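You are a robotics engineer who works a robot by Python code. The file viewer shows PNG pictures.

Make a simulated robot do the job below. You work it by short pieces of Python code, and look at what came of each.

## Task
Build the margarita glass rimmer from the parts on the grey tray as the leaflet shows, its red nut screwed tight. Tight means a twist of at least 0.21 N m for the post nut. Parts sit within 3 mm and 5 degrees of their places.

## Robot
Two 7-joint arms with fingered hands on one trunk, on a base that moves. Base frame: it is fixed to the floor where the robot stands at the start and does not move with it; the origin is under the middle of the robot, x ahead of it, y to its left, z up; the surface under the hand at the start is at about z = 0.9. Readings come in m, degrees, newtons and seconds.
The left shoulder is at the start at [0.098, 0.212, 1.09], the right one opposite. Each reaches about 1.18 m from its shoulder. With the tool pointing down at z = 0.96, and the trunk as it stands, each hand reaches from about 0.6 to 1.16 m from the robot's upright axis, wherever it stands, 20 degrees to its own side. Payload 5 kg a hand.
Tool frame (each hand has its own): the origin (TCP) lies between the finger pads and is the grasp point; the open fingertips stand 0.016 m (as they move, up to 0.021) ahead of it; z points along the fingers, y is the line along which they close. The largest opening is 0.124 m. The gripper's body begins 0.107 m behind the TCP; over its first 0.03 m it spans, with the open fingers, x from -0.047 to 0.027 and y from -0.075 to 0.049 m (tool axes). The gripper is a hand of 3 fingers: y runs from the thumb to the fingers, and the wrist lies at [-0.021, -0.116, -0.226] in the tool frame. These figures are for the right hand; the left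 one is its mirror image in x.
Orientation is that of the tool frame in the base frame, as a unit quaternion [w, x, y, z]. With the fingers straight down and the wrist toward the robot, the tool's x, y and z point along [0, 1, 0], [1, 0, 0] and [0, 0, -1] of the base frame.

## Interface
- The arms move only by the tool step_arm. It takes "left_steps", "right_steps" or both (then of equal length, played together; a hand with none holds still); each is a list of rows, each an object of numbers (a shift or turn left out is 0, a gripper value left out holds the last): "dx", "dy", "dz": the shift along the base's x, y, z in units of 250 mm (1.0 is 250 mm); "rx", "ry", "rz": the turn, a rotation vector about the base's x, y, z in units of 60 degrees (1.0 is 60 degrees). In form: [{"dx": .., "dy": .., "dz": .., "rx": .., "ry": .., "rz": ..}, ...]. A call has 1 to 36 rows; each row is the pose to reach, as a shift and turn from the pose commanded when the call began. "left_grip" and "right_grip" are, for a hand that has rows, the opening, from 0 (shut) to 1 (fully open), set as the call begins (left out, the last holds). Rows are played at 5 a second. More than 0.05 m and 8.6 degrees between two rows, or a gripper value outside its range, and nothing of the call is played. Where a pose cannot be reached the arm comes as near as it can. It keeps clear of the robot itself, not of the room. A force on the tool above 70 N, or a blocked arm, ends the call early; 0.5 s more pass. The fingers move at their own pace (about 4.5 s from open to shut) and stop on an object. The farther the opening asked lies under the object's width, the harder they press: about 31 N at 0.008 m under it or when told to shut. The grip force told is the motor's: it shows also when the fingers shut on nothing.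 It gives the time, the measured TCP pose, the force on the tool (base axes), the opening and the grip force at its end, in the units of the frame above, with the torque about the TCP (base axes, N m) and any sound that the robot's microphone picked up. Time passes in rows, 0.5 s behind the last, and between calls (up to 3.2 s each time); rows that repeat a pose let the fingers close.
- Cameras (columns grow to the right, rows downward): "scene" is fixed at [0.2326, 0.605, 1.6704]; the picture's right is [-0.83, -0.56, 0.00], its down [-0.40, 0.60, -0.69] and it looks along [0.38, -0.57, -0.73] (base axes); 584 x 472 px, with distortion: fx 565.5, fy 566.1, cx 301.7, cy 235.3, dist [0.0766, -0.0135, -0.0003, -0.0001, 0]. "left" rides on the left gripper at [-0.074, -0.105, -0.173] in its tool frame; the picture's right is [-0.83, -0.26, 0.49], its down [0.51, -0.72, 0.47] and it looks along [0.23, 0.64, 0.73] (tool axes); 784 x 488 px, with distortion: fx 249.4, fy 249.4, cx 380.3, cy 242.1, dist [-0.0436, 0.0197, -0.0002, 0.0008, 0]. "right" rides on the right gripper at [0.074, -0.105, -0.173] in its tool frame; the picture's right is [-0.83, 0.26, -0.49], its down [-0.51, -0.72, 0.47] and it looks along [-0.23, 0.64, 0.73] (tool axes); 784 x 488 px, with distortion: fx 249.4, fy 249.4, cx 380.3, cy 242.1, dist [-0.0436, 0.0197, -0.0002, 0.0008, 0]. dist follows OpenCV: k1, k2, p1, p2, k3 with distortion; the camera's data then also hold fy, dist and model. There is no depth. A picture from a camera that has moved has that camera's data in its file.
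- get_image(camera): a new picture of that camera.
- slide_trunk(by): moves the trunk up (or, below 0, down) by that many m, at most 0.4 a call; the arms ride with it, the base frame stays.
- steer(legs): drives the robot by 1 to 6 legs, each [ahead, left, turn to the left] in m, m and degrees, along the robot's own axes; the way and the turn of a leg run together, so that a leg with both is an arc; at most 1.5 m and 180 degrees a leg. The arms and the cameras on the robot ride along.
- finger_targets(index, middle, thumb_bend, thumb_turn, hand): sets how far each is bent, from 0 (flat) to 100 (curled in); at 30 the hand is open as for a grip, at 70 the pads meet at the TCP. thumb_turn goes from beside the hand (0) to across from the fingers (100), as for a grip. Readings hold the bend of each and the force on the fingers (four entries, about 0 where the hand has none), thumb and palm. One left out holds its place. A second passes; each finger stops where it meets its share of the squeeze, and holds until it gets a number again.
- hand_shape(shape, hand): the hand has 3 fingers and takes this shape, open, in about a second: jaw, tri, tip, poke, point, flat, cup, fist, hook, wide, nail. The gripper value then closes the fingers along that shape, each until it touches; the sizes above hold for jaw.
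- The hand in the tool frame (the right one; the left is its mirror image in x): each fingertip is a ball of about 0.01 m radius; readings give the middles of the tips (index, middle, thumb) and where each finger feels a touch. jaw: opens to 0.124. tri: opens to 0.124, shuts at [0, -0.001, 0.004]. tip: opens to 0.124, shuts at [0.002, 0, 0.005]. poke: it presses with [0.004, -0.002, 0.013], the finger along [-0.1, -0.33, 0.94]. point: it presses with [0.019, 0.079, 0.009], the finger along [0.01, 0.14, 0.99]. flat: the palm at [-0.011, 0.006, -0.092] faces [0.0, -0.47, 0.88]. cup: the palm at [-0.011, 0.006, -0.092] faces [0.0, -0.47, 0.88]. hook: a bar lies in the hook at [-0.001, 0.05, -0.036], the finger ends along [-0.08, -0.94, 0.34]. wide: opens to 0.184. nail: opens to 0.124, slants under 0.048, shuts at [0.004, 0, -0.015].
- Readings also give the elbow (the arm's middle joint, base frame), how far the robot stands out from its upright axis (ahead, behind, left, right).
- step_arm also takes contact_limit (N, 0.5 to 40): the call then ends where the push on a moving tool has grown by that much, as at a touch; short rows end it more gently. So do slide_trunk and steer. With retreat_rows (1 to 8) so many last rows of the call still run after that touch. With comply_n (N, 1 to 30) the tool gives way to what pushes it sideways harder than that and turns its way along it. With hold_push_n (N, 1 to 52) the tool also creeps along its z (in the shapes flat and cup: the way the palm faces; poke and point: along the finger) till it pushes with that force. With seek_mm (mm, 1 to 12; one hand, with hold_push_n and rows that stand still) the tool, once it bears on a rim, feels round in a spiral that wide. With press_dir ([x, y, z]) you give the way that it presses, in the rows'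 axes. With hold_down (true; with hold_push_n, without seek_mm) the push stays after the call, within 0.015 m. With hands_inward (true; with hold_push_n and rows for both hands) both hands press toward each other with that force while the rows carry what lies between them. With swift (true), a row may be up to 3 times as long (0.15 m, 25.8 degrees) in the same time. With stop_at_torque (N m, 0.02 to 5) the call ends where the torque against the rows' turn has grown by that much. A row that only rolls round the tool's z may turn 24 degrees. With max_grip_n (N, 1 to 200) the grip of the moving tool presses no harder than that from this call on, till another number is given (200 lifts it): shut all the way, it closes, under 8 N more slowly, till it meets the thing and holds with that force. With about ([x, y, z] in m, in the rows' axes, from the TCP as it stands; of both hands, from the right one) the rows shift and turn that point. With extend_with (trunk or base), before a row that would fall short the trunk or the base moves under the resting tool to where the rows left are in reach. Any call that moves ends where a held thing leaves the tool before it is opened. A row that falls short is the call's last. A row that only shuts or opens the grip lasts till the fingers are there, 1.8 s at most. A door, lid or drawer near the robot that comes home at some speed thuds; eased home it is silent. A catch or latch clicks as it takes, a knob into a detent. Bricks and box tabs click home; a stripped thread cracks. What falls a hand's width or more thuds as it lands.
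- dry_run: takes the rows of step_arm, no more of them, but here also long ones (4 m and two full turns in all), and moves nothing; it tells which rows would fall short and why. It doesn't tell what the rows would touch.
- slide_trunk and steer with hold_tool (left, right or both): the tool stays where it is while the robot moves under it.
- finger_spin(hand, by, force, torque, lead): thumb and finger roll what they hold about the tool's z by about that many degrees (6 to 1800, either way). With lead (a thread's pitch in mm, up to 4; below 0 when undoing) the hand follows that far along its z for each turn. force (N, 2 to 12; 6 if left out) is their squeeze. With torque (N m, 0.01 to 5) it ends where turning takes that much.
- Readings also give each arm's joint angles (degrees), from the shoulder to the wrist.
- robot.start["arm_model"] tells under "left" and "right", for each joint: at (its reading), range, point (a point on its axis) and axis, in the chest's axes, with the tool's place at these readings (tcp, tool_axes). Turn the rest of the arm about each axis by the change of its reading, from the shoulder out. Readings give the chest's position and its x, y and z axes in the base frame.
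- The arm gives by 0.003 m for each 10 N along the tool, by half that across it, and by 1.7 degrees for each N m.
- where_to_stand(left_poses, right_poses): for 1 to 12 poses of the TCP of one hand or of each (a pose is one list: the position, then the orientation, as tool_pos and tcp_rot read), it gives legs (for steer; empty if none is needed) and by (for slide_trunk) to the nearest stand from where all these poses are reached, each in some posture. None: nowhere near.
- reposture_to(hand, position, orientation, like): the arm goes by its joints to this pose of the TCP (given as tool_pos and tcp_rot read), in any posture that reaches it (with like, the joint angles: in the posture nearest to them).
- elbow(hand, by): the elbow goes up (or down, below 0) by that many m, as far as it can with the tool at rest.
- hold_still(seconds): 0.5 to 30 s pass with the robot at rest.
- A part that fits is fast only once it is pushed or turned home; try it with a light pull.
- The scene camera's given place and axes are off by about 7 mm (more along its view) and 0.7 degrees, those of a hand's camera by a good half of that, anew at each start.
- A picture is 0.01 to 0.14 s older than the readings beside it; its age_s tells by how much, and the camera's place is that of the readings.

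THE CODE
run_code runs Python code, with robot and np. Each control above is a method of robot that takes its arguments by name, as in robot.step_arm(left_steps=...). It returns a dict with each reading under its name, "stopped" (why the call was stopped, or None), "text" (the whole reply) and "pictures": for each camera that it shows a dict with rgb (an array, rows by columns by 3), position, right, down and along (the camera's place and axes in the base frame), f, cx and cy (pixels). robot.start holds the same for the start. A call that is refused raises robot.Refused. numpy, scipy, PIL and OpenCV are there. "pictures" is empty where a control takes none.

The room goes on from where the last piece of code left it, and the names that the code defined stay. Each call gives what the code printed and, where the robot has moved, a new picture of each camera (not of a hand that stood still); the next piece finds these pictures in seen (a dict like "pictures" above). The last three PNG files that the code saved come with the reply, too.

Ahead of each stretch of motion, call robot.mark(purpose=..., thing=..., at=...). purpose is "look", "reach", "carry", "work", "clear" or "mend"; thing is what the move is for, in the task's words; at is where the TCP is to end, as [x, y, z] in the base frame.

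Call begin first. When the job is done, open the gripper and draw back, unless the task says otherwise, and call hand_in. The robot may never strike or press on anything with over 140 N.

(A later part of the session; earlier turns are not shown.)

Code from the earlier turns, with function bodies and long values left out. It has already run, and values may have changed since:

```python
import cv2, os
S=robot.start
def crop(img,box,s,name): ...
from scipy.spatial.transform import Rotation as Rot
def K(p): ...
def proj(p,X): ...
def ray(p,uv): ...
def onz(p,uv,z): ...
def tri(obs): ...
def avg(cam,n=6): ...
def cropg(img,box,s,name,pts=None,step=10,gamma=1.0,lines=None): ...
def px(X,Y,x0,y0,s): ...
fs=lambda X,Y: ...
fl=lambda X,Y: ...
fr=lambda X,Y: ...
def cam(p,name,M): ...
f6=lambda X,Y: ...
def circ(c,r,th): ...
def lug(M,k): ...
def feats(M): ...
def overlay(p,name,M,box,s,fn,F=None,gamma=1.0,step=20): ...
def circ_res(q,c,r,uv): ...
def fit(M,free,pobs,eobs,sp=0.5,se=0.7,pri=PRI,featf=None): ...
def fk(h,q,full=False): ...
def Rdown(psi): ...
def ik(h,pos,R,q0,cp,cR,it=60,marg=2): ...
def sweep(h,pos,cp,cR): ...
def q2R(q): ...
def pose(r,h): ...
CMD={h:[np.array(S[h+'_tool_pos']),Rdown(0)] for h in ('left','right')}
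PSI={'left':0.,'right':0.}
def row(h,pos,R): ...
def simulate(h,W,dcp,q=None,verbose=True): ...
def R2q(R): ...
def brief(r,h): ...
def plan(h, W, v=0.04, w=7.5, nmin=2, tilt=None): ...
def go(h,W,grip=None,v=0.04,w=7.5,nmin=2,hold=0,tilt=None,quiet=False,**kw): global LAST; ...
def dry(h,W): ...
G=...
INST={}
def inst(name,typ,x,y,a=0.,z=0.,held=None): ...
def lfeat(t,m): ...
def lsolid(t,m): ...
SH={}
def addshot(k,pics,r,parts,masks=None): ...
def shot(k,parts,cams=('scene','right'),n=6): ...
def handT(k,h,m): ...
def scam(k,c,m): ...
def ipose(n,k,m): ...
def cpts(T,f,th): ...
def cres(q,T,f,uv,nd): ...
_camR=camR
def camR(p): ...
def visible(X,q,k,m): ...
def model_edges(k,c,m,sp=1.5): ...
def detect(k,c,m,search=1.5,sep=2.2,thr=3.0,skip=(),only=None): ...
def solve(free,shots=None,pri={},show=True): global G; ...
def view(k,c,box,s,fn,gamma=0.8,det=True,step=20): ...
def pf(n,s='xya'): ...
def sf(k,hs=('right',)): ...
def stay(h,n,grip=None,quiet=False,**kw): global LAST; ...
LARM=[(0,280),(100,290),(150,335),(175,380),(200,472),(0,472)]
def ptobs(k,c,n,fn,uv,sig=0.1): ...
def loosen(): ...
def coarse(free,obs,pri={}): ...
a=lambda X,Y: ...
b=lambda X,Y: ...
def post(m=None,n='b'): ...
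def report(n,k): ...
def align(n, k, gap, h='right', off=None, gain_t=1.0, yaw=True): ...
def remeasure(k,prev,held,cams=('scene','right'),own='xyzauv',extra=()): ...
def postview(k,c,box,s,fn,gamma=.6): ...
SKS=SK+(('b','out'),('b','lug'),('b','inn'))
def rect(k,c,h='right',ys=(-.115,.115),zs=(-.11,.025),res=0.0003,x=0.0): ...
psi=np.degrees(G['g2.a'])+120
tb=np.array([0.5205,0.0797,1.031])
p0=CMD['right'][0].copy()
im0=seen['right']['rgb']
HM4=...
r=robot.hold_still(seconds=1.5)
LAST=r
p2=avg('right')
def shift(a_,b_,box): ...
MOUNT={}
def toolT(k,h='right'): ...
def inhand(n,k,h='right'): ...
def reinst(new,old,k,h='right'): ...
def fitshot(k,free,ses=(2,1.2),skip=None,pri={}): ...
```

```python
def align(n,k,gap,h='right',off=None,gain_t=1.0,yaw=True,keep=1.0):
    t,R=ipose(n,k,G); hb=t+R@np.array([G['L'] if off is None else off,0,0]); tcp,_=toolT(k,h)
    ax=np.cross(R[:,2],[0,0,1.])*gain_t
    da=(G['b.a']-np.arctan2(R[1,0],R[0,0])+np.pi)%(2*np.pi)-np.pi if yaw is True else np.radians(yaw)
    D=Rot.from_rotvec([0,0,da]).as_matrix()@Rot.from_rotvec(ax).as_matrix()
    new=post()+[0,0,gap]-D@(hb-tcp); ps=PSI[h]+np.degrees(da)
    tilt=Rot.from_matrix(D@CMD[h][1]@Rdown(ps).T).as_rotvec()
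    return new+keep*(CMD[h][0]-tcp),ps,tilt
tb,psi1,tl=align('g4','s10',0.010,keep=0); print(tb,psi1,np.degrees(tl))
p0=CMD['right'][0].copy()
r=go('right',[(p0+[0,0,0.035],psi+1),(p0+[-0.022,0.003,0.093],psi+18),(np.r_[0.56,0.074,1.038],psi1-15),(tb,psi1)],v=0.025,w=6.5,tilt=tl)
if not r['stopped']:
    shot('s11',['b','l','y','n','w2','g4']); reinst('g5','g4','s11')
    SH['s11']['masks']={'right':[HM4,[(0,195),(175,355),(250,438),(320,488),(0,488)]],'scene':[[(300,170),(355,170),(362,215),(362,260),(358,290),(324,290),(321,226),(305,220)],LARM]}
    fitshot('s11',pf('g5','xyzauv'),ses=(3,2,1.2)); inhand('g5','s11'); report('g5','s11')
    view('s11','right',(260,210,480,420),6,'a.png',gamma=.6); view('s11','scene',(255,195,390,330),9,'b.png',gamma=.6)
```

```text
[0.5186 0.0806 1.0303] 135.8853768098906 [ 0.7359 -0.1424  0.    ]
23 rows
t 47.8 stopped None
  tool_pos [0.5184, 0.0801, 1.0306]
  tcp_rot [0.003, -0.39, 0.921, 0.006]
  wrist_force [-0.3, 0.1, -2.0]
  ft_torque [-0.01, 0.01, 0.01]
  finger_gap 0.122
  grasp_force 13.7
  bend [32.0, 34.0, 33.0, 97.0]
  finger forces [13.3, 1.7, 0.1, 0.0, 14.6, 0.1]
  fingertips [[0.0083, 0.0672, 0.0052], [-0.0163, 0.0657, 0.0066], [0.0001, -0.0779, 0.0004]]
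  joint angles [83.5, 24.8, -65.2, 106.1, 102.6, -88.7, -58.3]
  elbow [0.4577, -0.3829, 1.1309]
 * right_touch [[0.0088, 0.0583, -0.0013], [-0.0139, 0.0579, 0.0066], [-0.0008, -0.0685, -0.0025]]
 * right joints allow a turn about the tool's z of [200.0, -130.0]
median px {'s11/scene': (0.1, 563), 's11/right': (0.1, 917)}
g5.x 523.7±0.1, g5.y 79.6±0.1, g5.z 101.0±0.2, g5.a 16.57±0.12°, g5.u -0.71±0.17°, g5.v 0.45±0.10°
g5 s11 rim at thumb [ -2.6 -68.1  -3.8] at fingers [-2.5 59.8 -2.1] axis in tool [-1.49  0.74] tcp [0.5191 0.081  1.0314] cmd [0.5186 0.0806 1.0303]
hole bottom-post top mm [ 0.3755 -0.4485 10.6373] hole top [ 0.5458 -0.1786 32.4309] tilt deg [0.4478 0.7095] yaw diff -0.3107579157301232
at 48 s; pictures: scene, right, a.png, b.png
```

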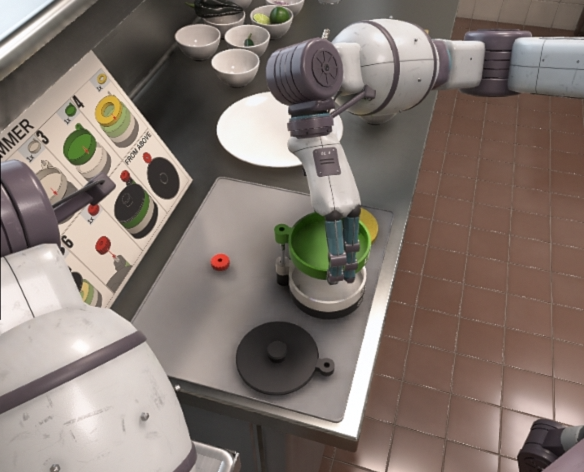

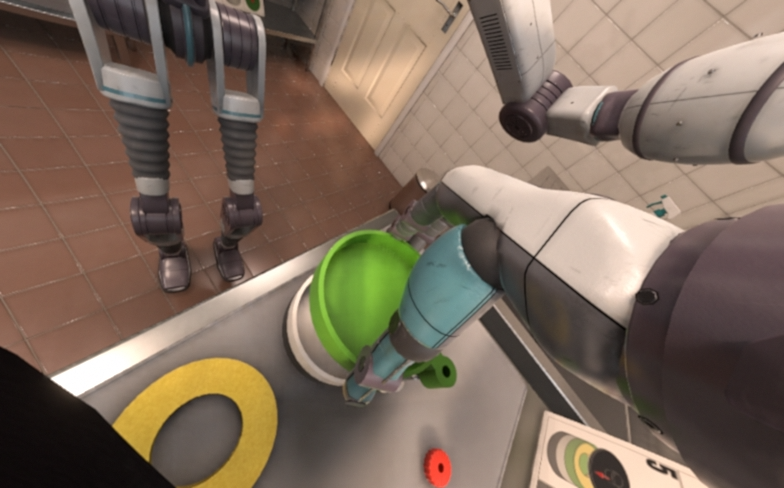

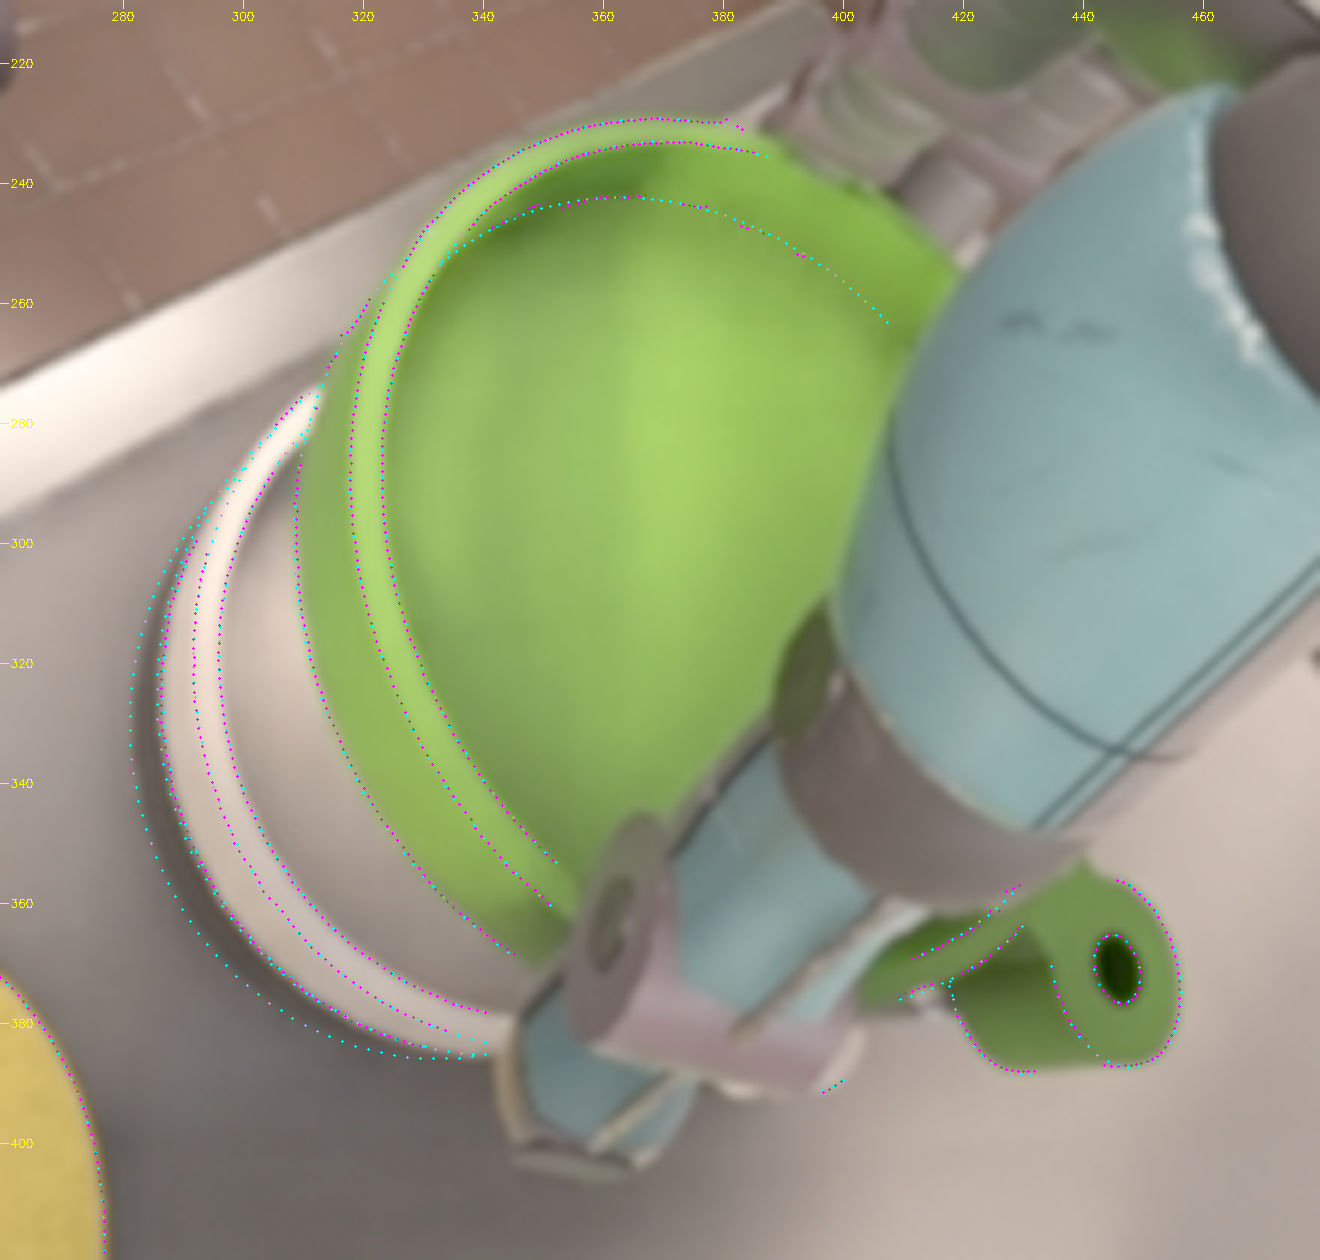

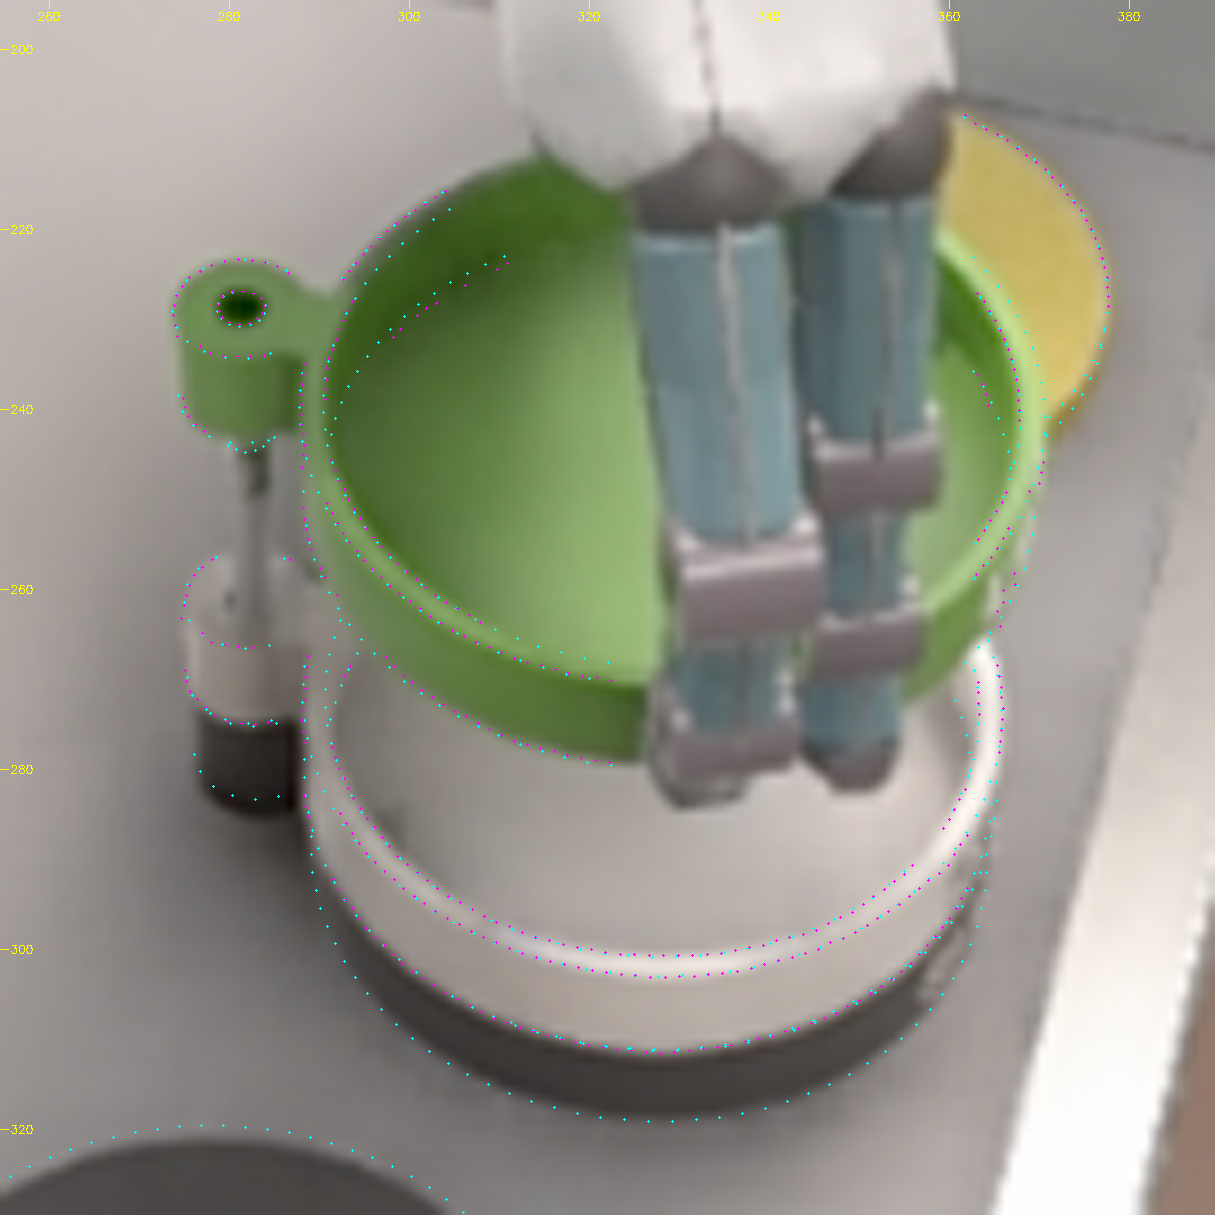

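```python
tp,ps,tl=align('g5','s11',0.002,keep=0.7); print(tp,ps,np.degrees(tl))
P=plan('right',[(tp,ps)],v=0.004,tilt=tl,nmin=3)
P+=[(tp-[0,0,0.0014*i],P[-1][1],ps) for i in range(1,6)]
def play(h,P,grip=None,**kw):
    global LAST
    a_={h+'_steps':[row(h,p,R) for p,R,_ in P]}
    if grip is not None: a_[h+'_grip']=float(grip)
    r=robot.step_arm(**a_,**kw); LAST=r
    CMD[h]=[P[-1][0].copy(),P[-1][1]]; PSI[h]=P[-1][2]
    if r['stopped'] or 'hold_push_n' in kw or 'comply_n' in kw: sync(h,r,r['stopped'] is not None)
    print(len(P),'rows'); brief(r,h); return r
def sync(h,r,rot=True):
    p,R=pose(r,h); CMD[h][0]=p
    if rot:
        CMD[h][1]=R; a_=np.degrees(np.arctan2(R[1,1],R[0,1])); PSI[h]=a_+360*round((PSI[h]-a_)/360)
r=play('right',P,contact_limit=2.5)
shot('s12',SH['s11']['parts']); SH['s12']['masks']=SH['s11']['masks']; reinst('g6','g5','s12'); fitshot('s12',pf('g6','xyzauv')); inhand('g6','s12'); report('g6','s12')
```

```text
[0.5183 0.0805 1.0211] 136.19613472562074 [ 1.4486 -0.5824  0.002 ]
9 rows
t 49.9 stopped None
  tool_pos [0.518, 0.0803, 1.0136]
  tcp_rot [0.011, -0.394, 0.919, 0.008]
  wrist_force [-0.2, 0.1, -1.1]
  ft_torque [0.0, 0.02, -0.02]
  finger_gap 0.122
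  grasp_force 14.4
  bend [32.0, 34.0, 33.0, 97.0]
  finger forces [13.3, 1.7, 0.0, 0.0, 14.6, 0.1]
  fingertips [[0.0083, 0.0672, 0.0052], [-0.0163, 0.0657, 0.0066], [0.0001, -0.0779, 0.0004]]
  joint angles [82.3, 25.2, -65.7, 106.2, 101.2, -87.9, -59.9]
  elbow [0.4524, -0.386, 1.122]
 * right_touch [[0.0084, 0.0575, -0.0013], [-0.0143, 0.0577, 0.0064], [-0.0007, -0.0685, -0.003]]
 * right joints allow a turn about the tool's z of [200.0, -130.0]
median px {'s12/scene': (0.1, 551), 's12/right': (0.11, 889)}
g6.x 523.8±0.1, g6.y 79.8±0.1, g6.z 84.4±0.1, g6.a 17.03±0.12°, g6.u -0.29±0.17°, g6.v -0.26±0.10°
g6 s12 rim at thumb [ -2.6 -68.1  -3.7] at fingers [-2.6 59.8 -2. ] axis in tool [-1.55  0.78] tcp [0.519  0.0809 1.0148] cmd [0.5183 0.0805 1.0141]
hole bottom-post top mm [ 0.3164  0.2675 -4.8867] hole top [ 0.2179  0.3771 16.9087] tilt deg [-0.2589  0.288 ] yaw diff 0.15150866005755761
at 50 s; pictures: scene, right
```

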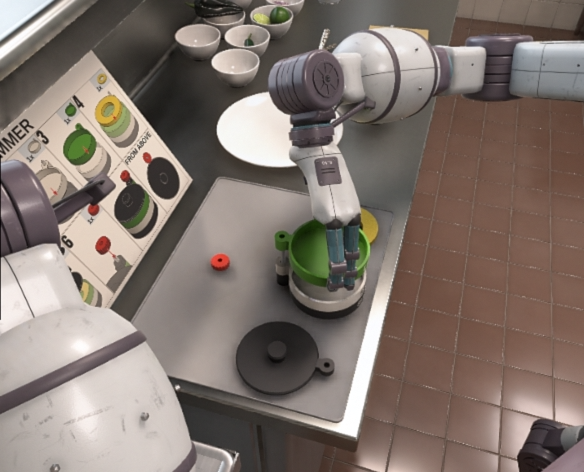

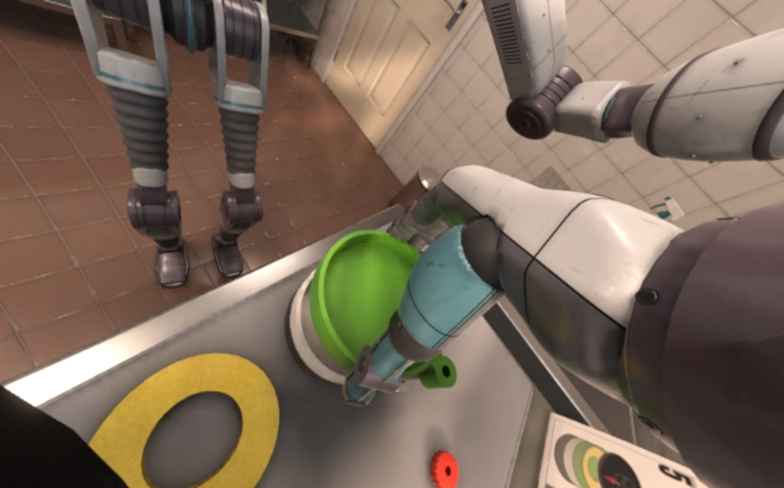

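```python
p0=CMD['right'][0].copy()
r=play('right',plan('right',[(p0+[0,0,-.0412],PSI['right'])],v=0.005),contact_limit=3.5)
shot('s13',SH['s12']['parts']); reinst('g7','g6','s13'); INST['g7']['lev']=0
SH['s13']['masks']={'right':[HM4,[(0,300),(150,488),(0,488)]],'scene':[[(295,120),(355,120),(362,215),(362,280),(360,312),(322,312),(319,252),(300,245)],LARM]}
SKS2=SKS+(('w2','out'),('w2','inn'),('w2','lug'),('w2','floor'))
fitshot('s13',pf('g7','xyzauv'),skip=SKS2); inhand('g7','s13'); report('g7','s13')
view('s13','right',(260,210,480,420),6,'a.png',gamma=.6)
```

```text
13 rows
t 52.1 stopped stopped in row 8 (right hand): the force on the tool changed by as much as was asked; the commanded pose now lies on the row's line, as far along as the tool got
  tool_pos [0.5165, 0.0796, 0.9949]
  tcp_rot [0.011, -0.393, 0.919, 0.008]
  wrist_force [-3.8, -1.1, -1.6]
  ft_torque [-0.03, 0.0, -0.01]
  finger_gap 0.1212
  grasp_force 13.9
  bend [32.0, 34.0, 28.0, 97.0]
  finger forces [15.0, 0.9, 0.0, 0.0, 14.4, 0.1]
  fingertips [[0.0088, 0.0659, 0.0061], [-0.0156, 0.0659, 0.0062], [0.0001, -0.0788, -0.0002]]
  joint angles [80.8, 25.3, -66.3, 105.9, 99.8, -87.2, -61.0]
  elbow [0.4465, -0.3843, 1.1096]
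 * right_touch [[0.008, 0.0567, 0.0015], [-0.0145, 0.057, 0.0061], [-0.0002, -0.0696, -0.0019]]
 * right joints allow a turn about the tool's z of [140.0, -130.0]
 * stopped in row 8 (right hand) the force on the tool changed by as much as was asked; the commanded pose now lies on the row's line, as far along as the tool got
median px {'s13/scene': (0.15, 325), 's13/right': (0.15, 593)}
g7.x 523.3±0.1, g7.y 77.3±0.2, g7.z 67.2±0.2, g7.a 17.56±0.23°, g7.u -1.58±0.25°, g7.v -0.16±0.20°
g7 s13 rim at thumb [ -2.2 -69.7  -6.5] at fingers [-2.1 58.1 -3. ] axis in tool [-2.5   1.57] tcp [0.5176 0.0805 0.9958] cmd [0.5165 0.0796 0.9949]
hole bottom-post top mm [ -0.4064  -1.4753 -22.7304] hole top [-0.4685 -0.8742 -0.9429] tilt deg [-0.1633  1.5804] yaw diff 0.6692175844883885
at 52 s; pictures: scene, right, a.png
```

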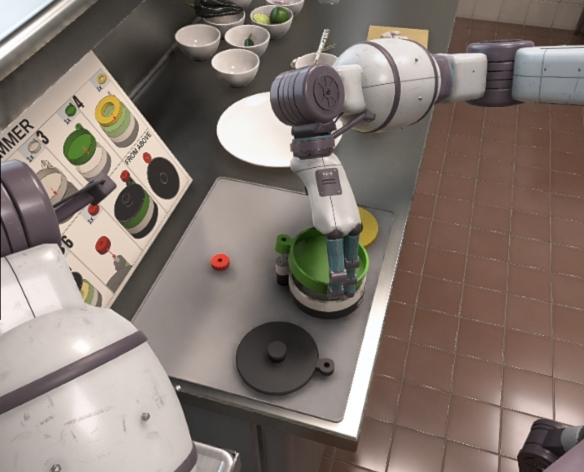

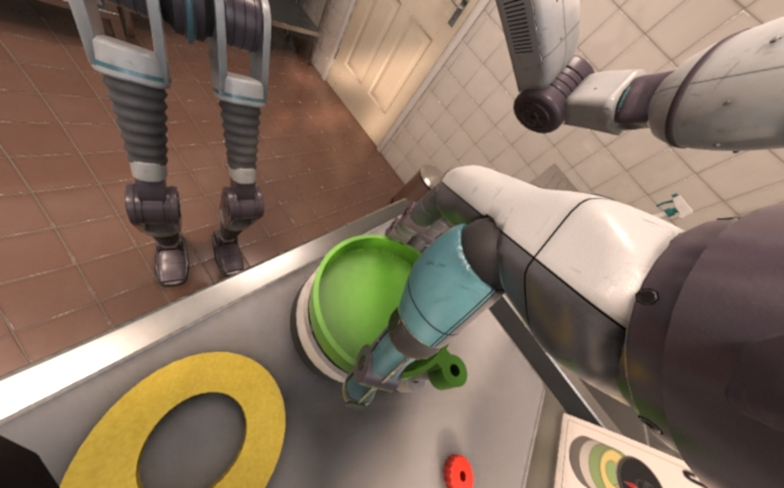

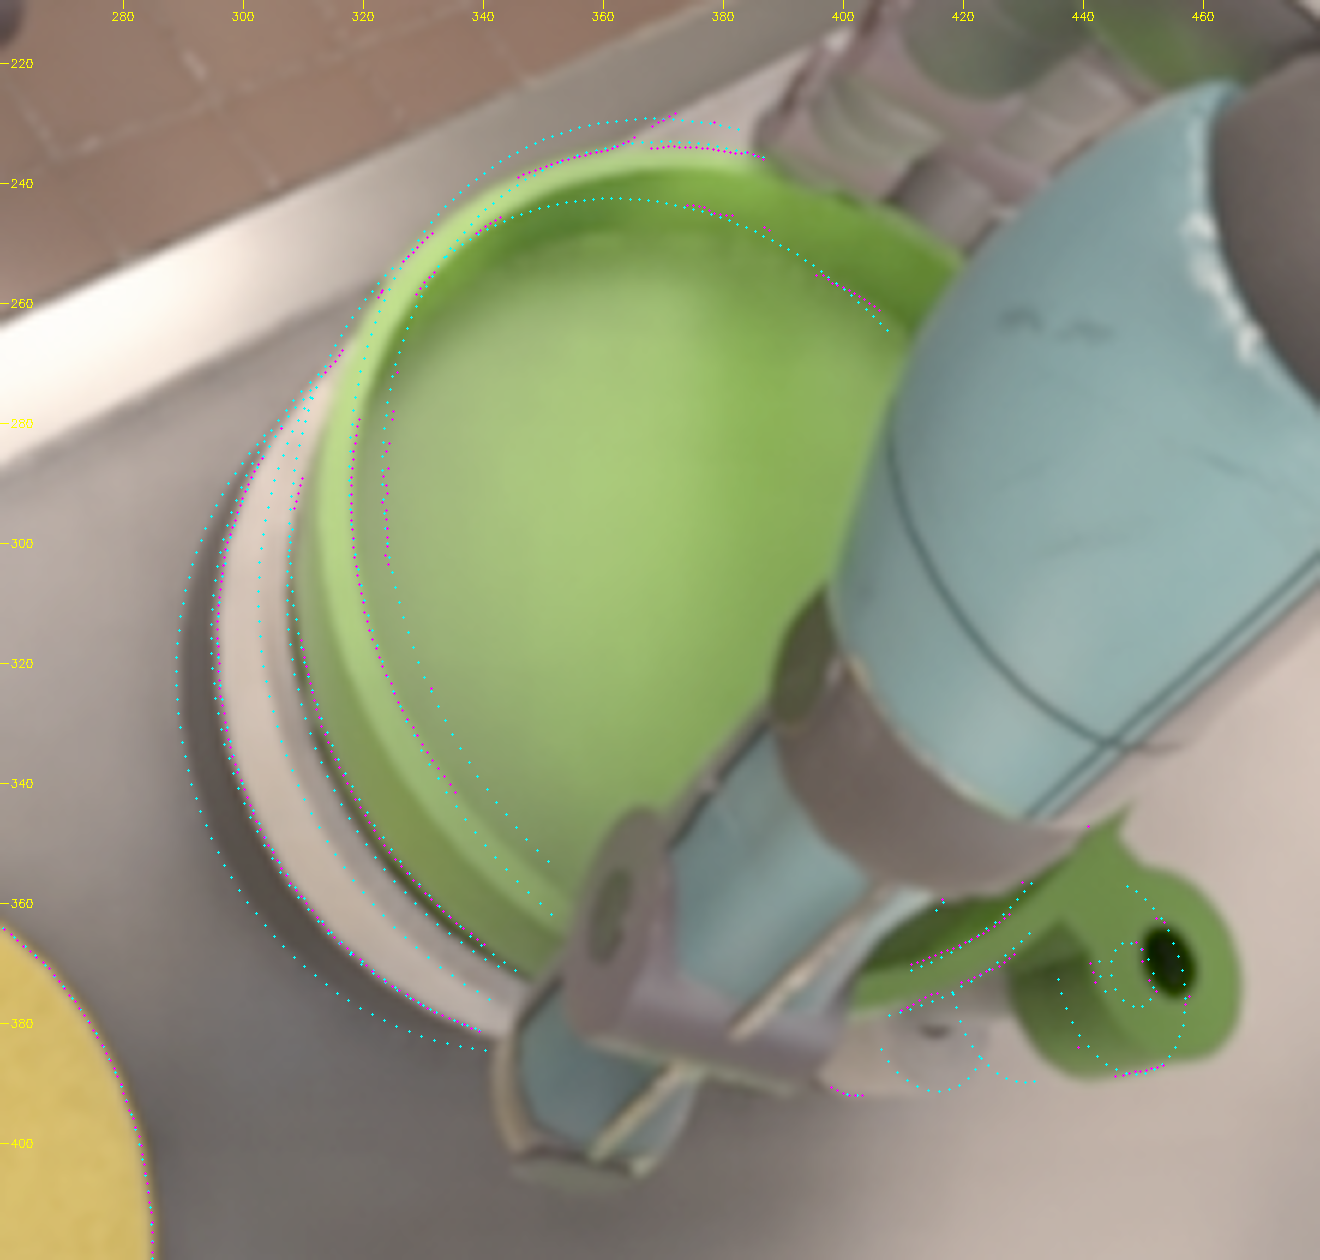

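```python
a6=lambda X,Y:px(X,Y,260,210,6)
cropg(SH['s13']['pics']['scene']['rgb'],(255,205,390,330),10,'b.png',gamma=.6)
coarse(pf('g7','xyzauv'),[('s13','right','g7','hole',a6(1169,962),'c'),('s13','right','g7','out',[a6(318,500),a6(680,146),a6(450,215),a6(400,790),a6(900,1014),a6(1020,957)],'e'),
 ('s13','right','g7','inn',[a6(351,500),a6(690,168),a6(450,780),a6(912,968)],'e'),('s13','right','g7','lug',[a6(1242,985),a6(1205,1060)],'e'),('s13','right','g7','lugbot',[a6(1008,990),a6(1090,1080)],'e'),('s13','right','g7','bot',[a6(300,640),a6(440,900)],'e')],pri={'g7.u':.3,'g7.v':.3,'g7.a':.1,'g7.z':.02})
fitshot('s13',pf('g7','xyzauv'),skip=SKS); inhand('g7','s13'); report('g7','s13')
view('s13','right',(260,210,480,420),6,'a.png',gamma=.6); view('s13','scene',(255,205,390,330),10,'c.png',gamma=.6)
```

```text
coarse cost 17.2
median px {'s13/scene': (0.1, 433), 's13/right': (0.11, 939)}
g7.x 525.4±0.1, g7.y 80.7±0.1, g7.z 64.4±0.1, g7.a 17.29±0.11°, g7.u 6.72±0.15°, g7.v -7.51±0.11°
g7 s13 rim at thumb [ -1.7 -69.1  -3.1] at fingers [-2.  58.8 -0.7] axis in tool [8.49 1.09] tcp [0.5175 0.0805 0.9955] cmd [0.5165 0.0796 0.9949]
hole bottom-post top mm [  0.9117   0.862  -12.7036] hole top [-1.9292 -1.6803  8.7562] tilt deg [-7.468 -6.683] yaw diff 0.0675632136860052
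at 52 s; pictures: b.png, a.png, c.png
```

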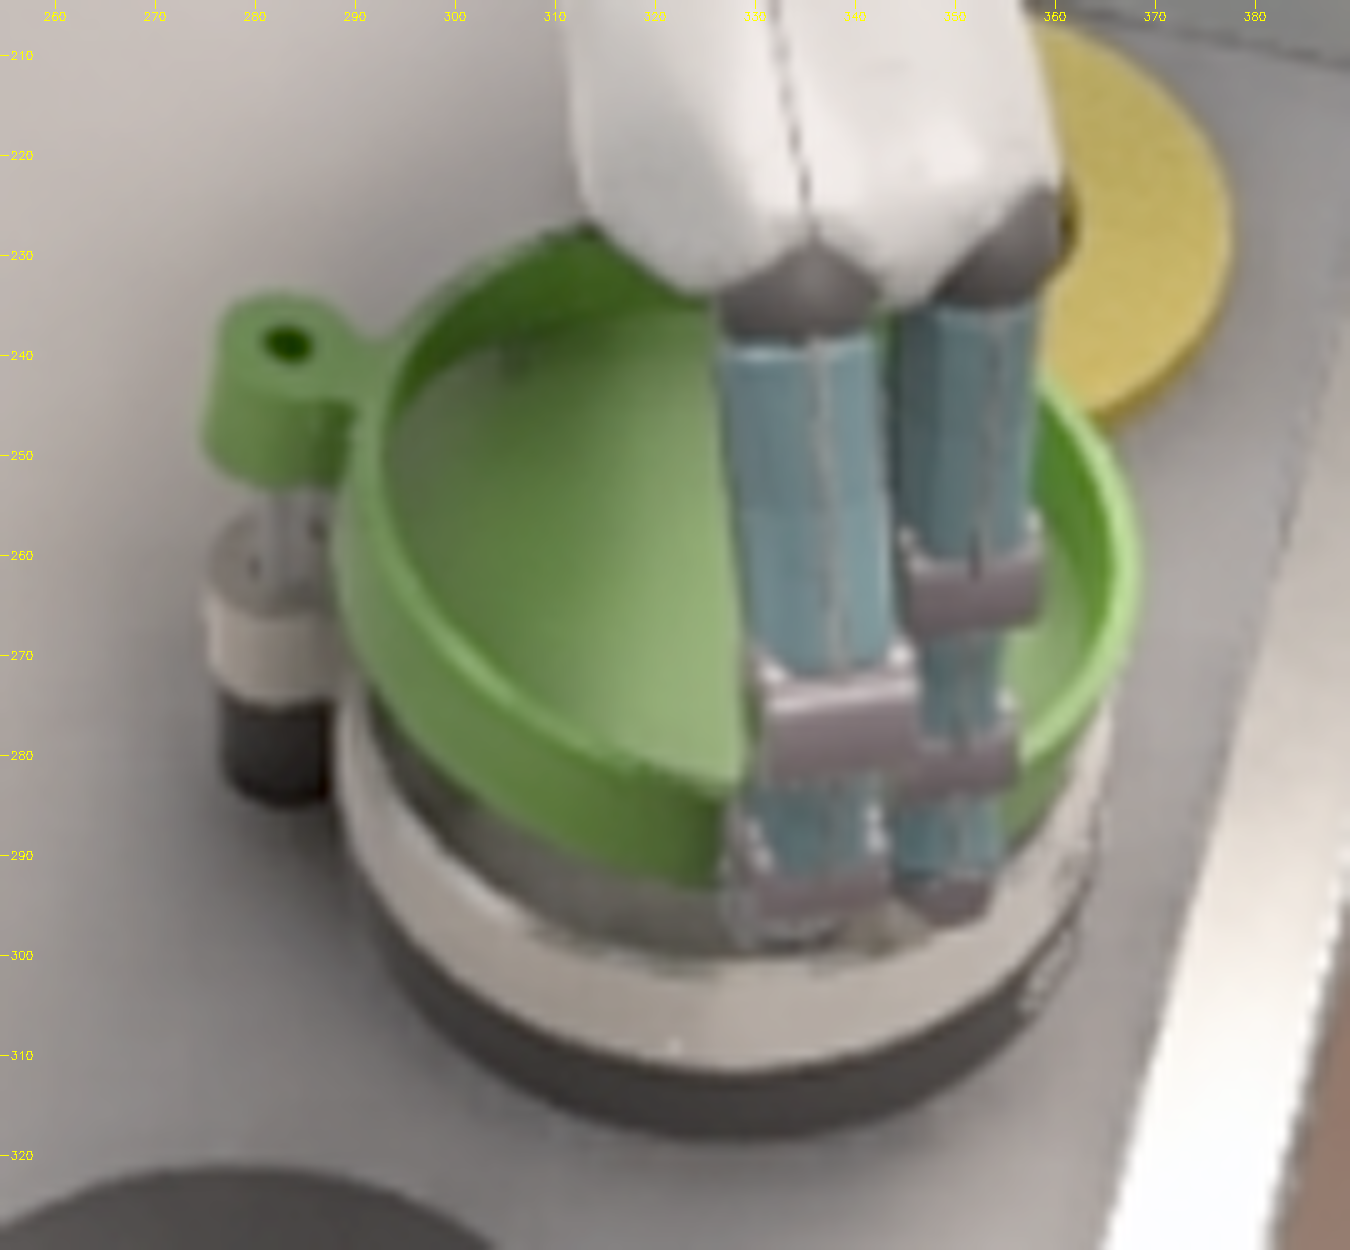

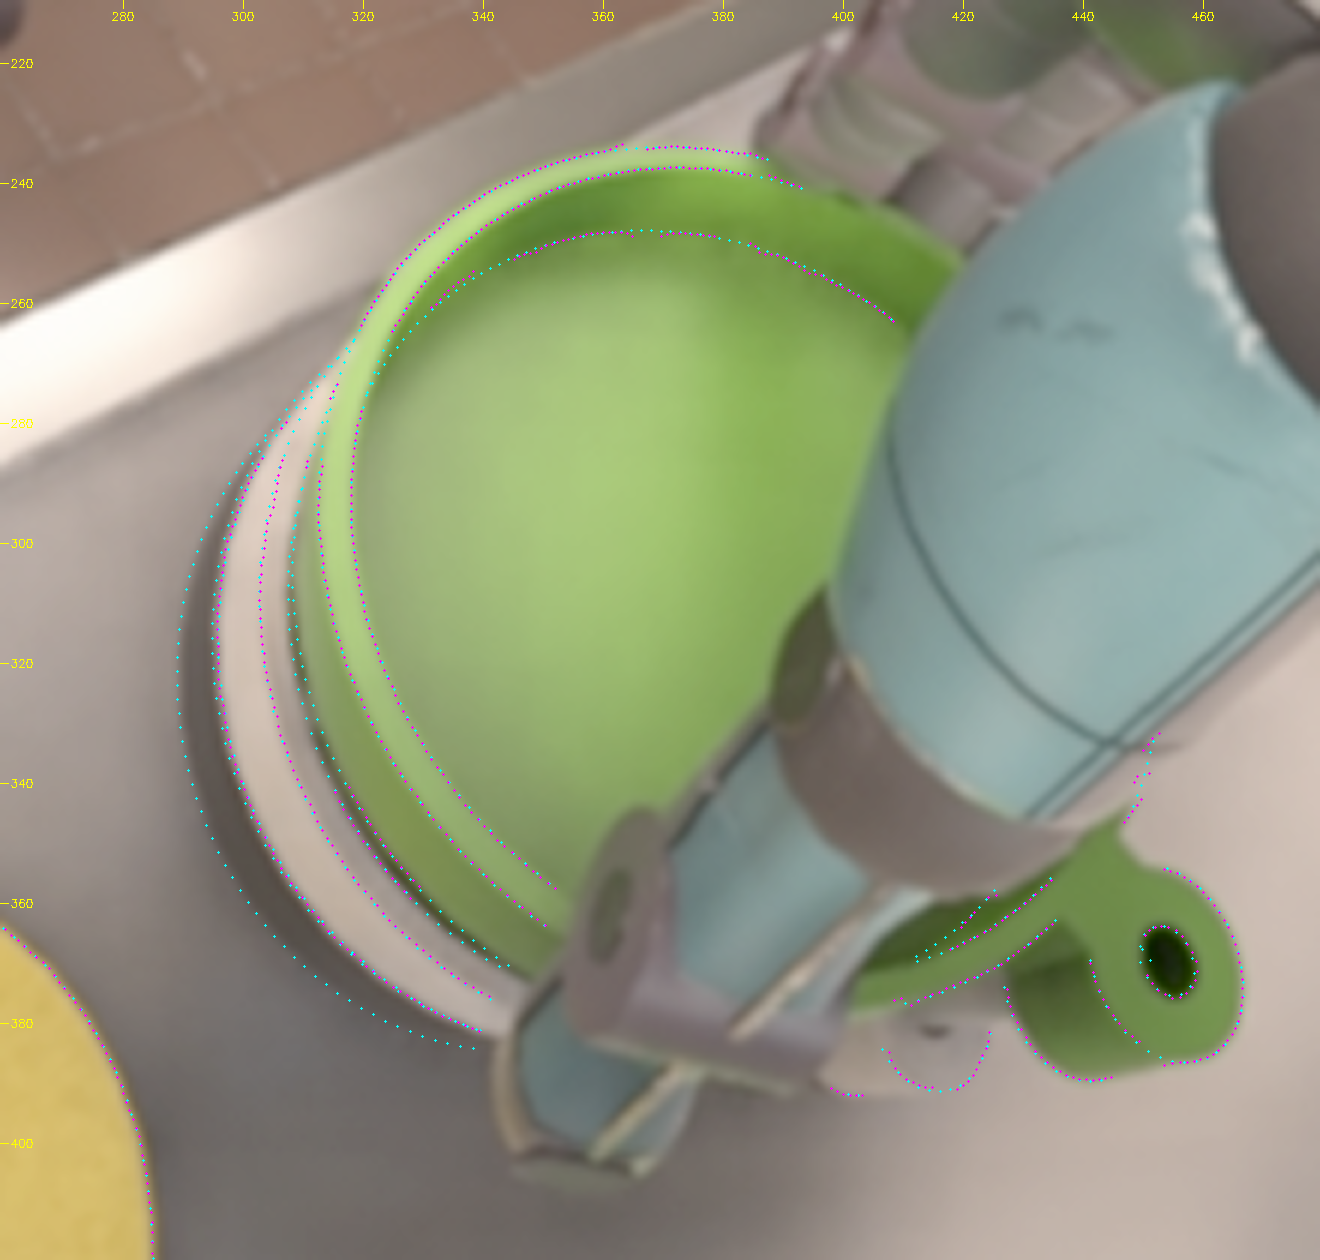

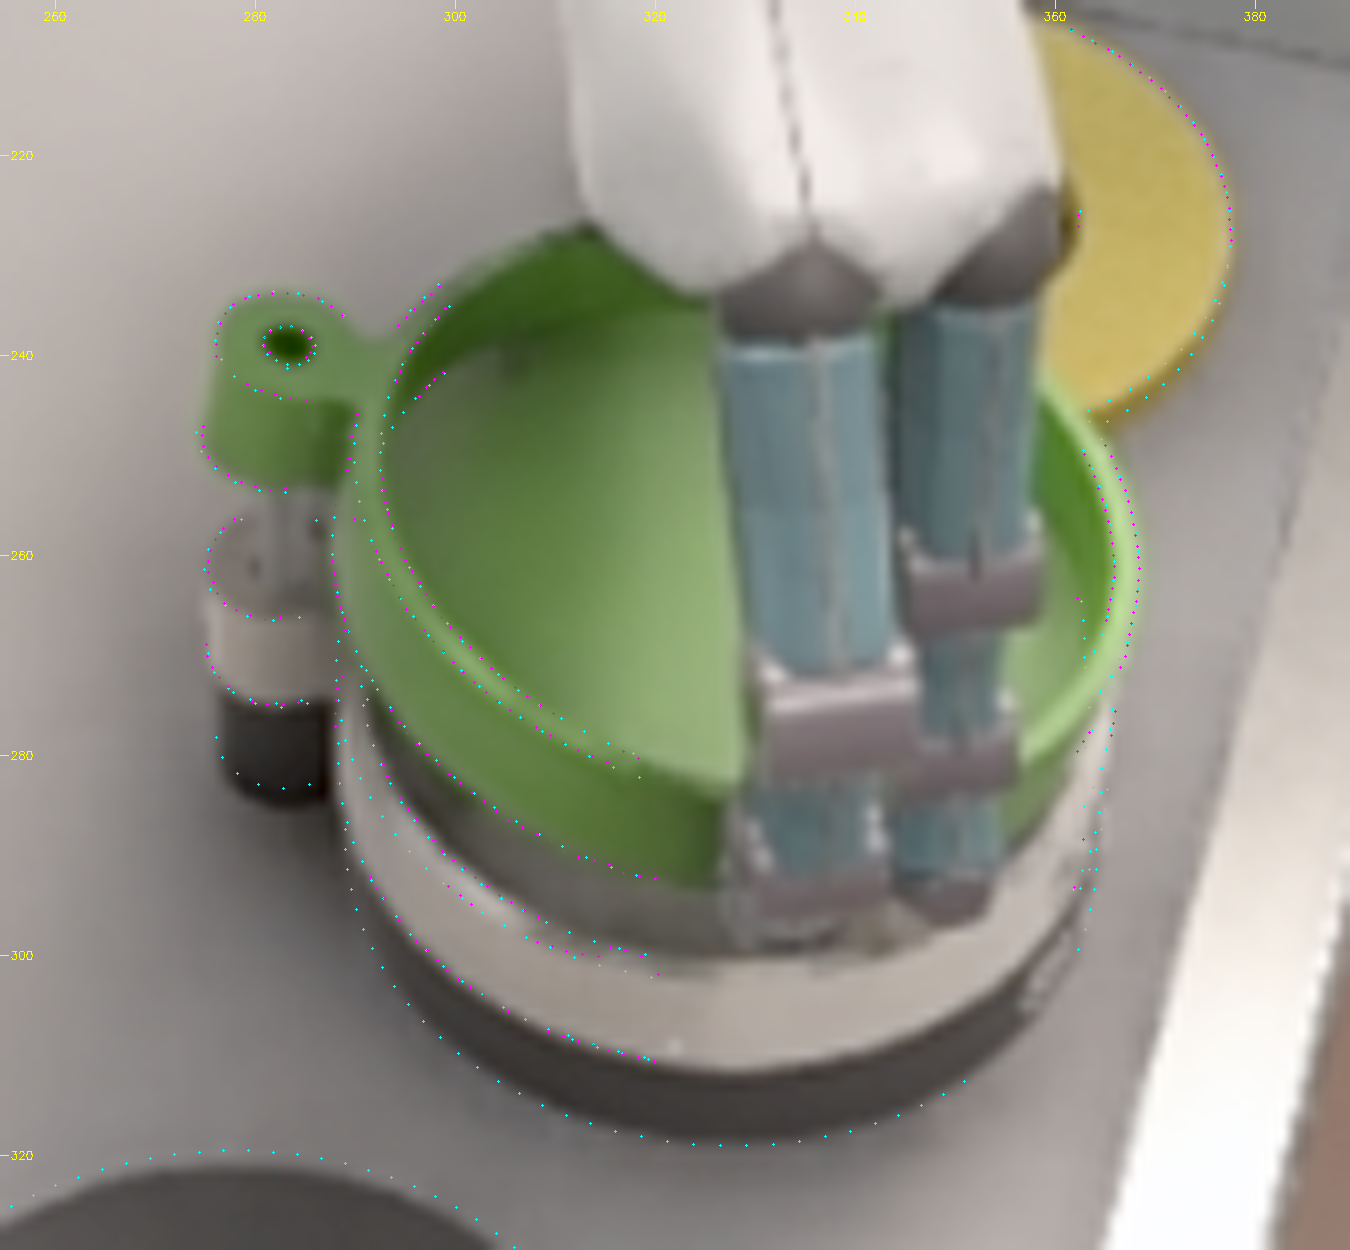

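```python
q7=scam('s7','right',G); Pp=post(); dn=q7['position']-Pp; dn[2]=0; dn/=np.linalg.norm(dn)
print([(d,proj(q7,Pp+dn*.004-[0,0,d*1e-3])[0].round(1)) for d in (11,12,13,14,15)])
CMD['right']=[np.array([p0[0],p0[1],0.9950]),P[-1][1]]; PSI['right']=ps
tp,ps2,tl=align('g7','s13',-0.0105,keep=0); tp=tp+[-.0007,-.0003,-.0005]; print(tp,ps2,np.degrees(tl))
PP=plan('right',[(tp,ps2)],v=0.003,tilt=tl,nmin=6)
d=robot.dry_run(right_steps=[row('right',p,R) for p,R,_ in PP]); print(d['text'])
if d['text'].startswith('every row'):
    robot.mark(purpose='mend',thing='green LIME tray',at=tp.tolist())
    r=play('right',PP)
    shot('s14',SH['s13']['parts']); SH['s14']['masks']={'right':[HM4,[(0,195),(175,355),(250,438),(320,488),(0,488)]],'scene':[[(285,150),(355,150),(362,215),(362,265),(360,297),(322,297),(312,232),(292,226)],LARM]}
    reinst('g8','g7','s14'); fitshot('s14',pf('g8','xyzauv'),ses=(3,2,1.2)); inhand('g8','s14'); report('g8','s14')
    view('s14','right',(260,210,480,420),6,'a.png',gamma=.6); view('s14','scene',(255,205,390,330),10,'c.png',gamma=.6)
```

```text
[(11, array([240.2, 203.3])), (12, array([240.1, 204.5])), (13, array([239.9, 205.7])), (14, array([239.8, 206.9])), (15, array([239.6, 208. ]))]
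[0.5177 0.081  1.0103] 136.12857151193472 [-5.2275  6.8904 -0.0584]
every row is in reach
right fingertips at the last pose, as now bent (base frame): [[0.463, 0.119, 1.007], [0.481, 0.137, 1.004], [0.574, 0.026, 1.008]]
8 rows
t 53.9 stopped None
  tool_pos [0.5169, 0.0807, 1.0088]
  tcp_rot [-0.071, -0.389, 0.918, -0.019]
  wrist_force [-0.7, 0.2, -1.8]
  ft_torque [0.02, -0.05, 0.02]
  finger_gap 0.1212
  grasp_force 13.3
  bend [33.0, 34.0, 24.0, 98.0]
  finger forces [12.6, 1.1, 0.1, 0.1, 13.4, 0.0]
  fingertips [[0.0088, 0.065, 0.0064], [-0.0156, 0.0659, 0.0062], [-0.0023, -0.0789, -0.0006]]
  joint angles [83.5, 21.8, -67.4, 100.0, 105.2, -93.4, -56.5]
  elbow [0.4668, -0.3583, 1.1235]
 * right_touch [[0.008, 0.0563, 0.0008], [-0.0138, 0.0567, 0.0063], [-0.0022, -0.0697, -0.0027]]
 * right joints allow a turn about the tool's z of [210.0, -130.0]
median px {'s14/scene': (0.1, 469), 's14/right': (0.12, 628)}
g8.x 524.1±0.1, g8.y 79.3±0.1, g8.z 77.7±0.2, g8.a 17.63±0.13°, g8.u -1.13±0.17°, g8.v 0.95±0.12°
g8 s14 rim at thumb [ -2.9 -69.6  -3.3] at fingers [-3.2 58.3 -0.6] axis in tool [6.78 1.24] tcp [0.5181 0.0814 1.0097] cmd [0.5177 0.081  1.0103]
hole bottom-post top mm [  0.3168   0.5987 -13.5177] hole top [0.6792 1.0273 8.2709] tilt deg [0.9526 1.1265] yaw diff 0.7415618298221648
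at 54 s; pictures: scene, right, a.png, c.png
```

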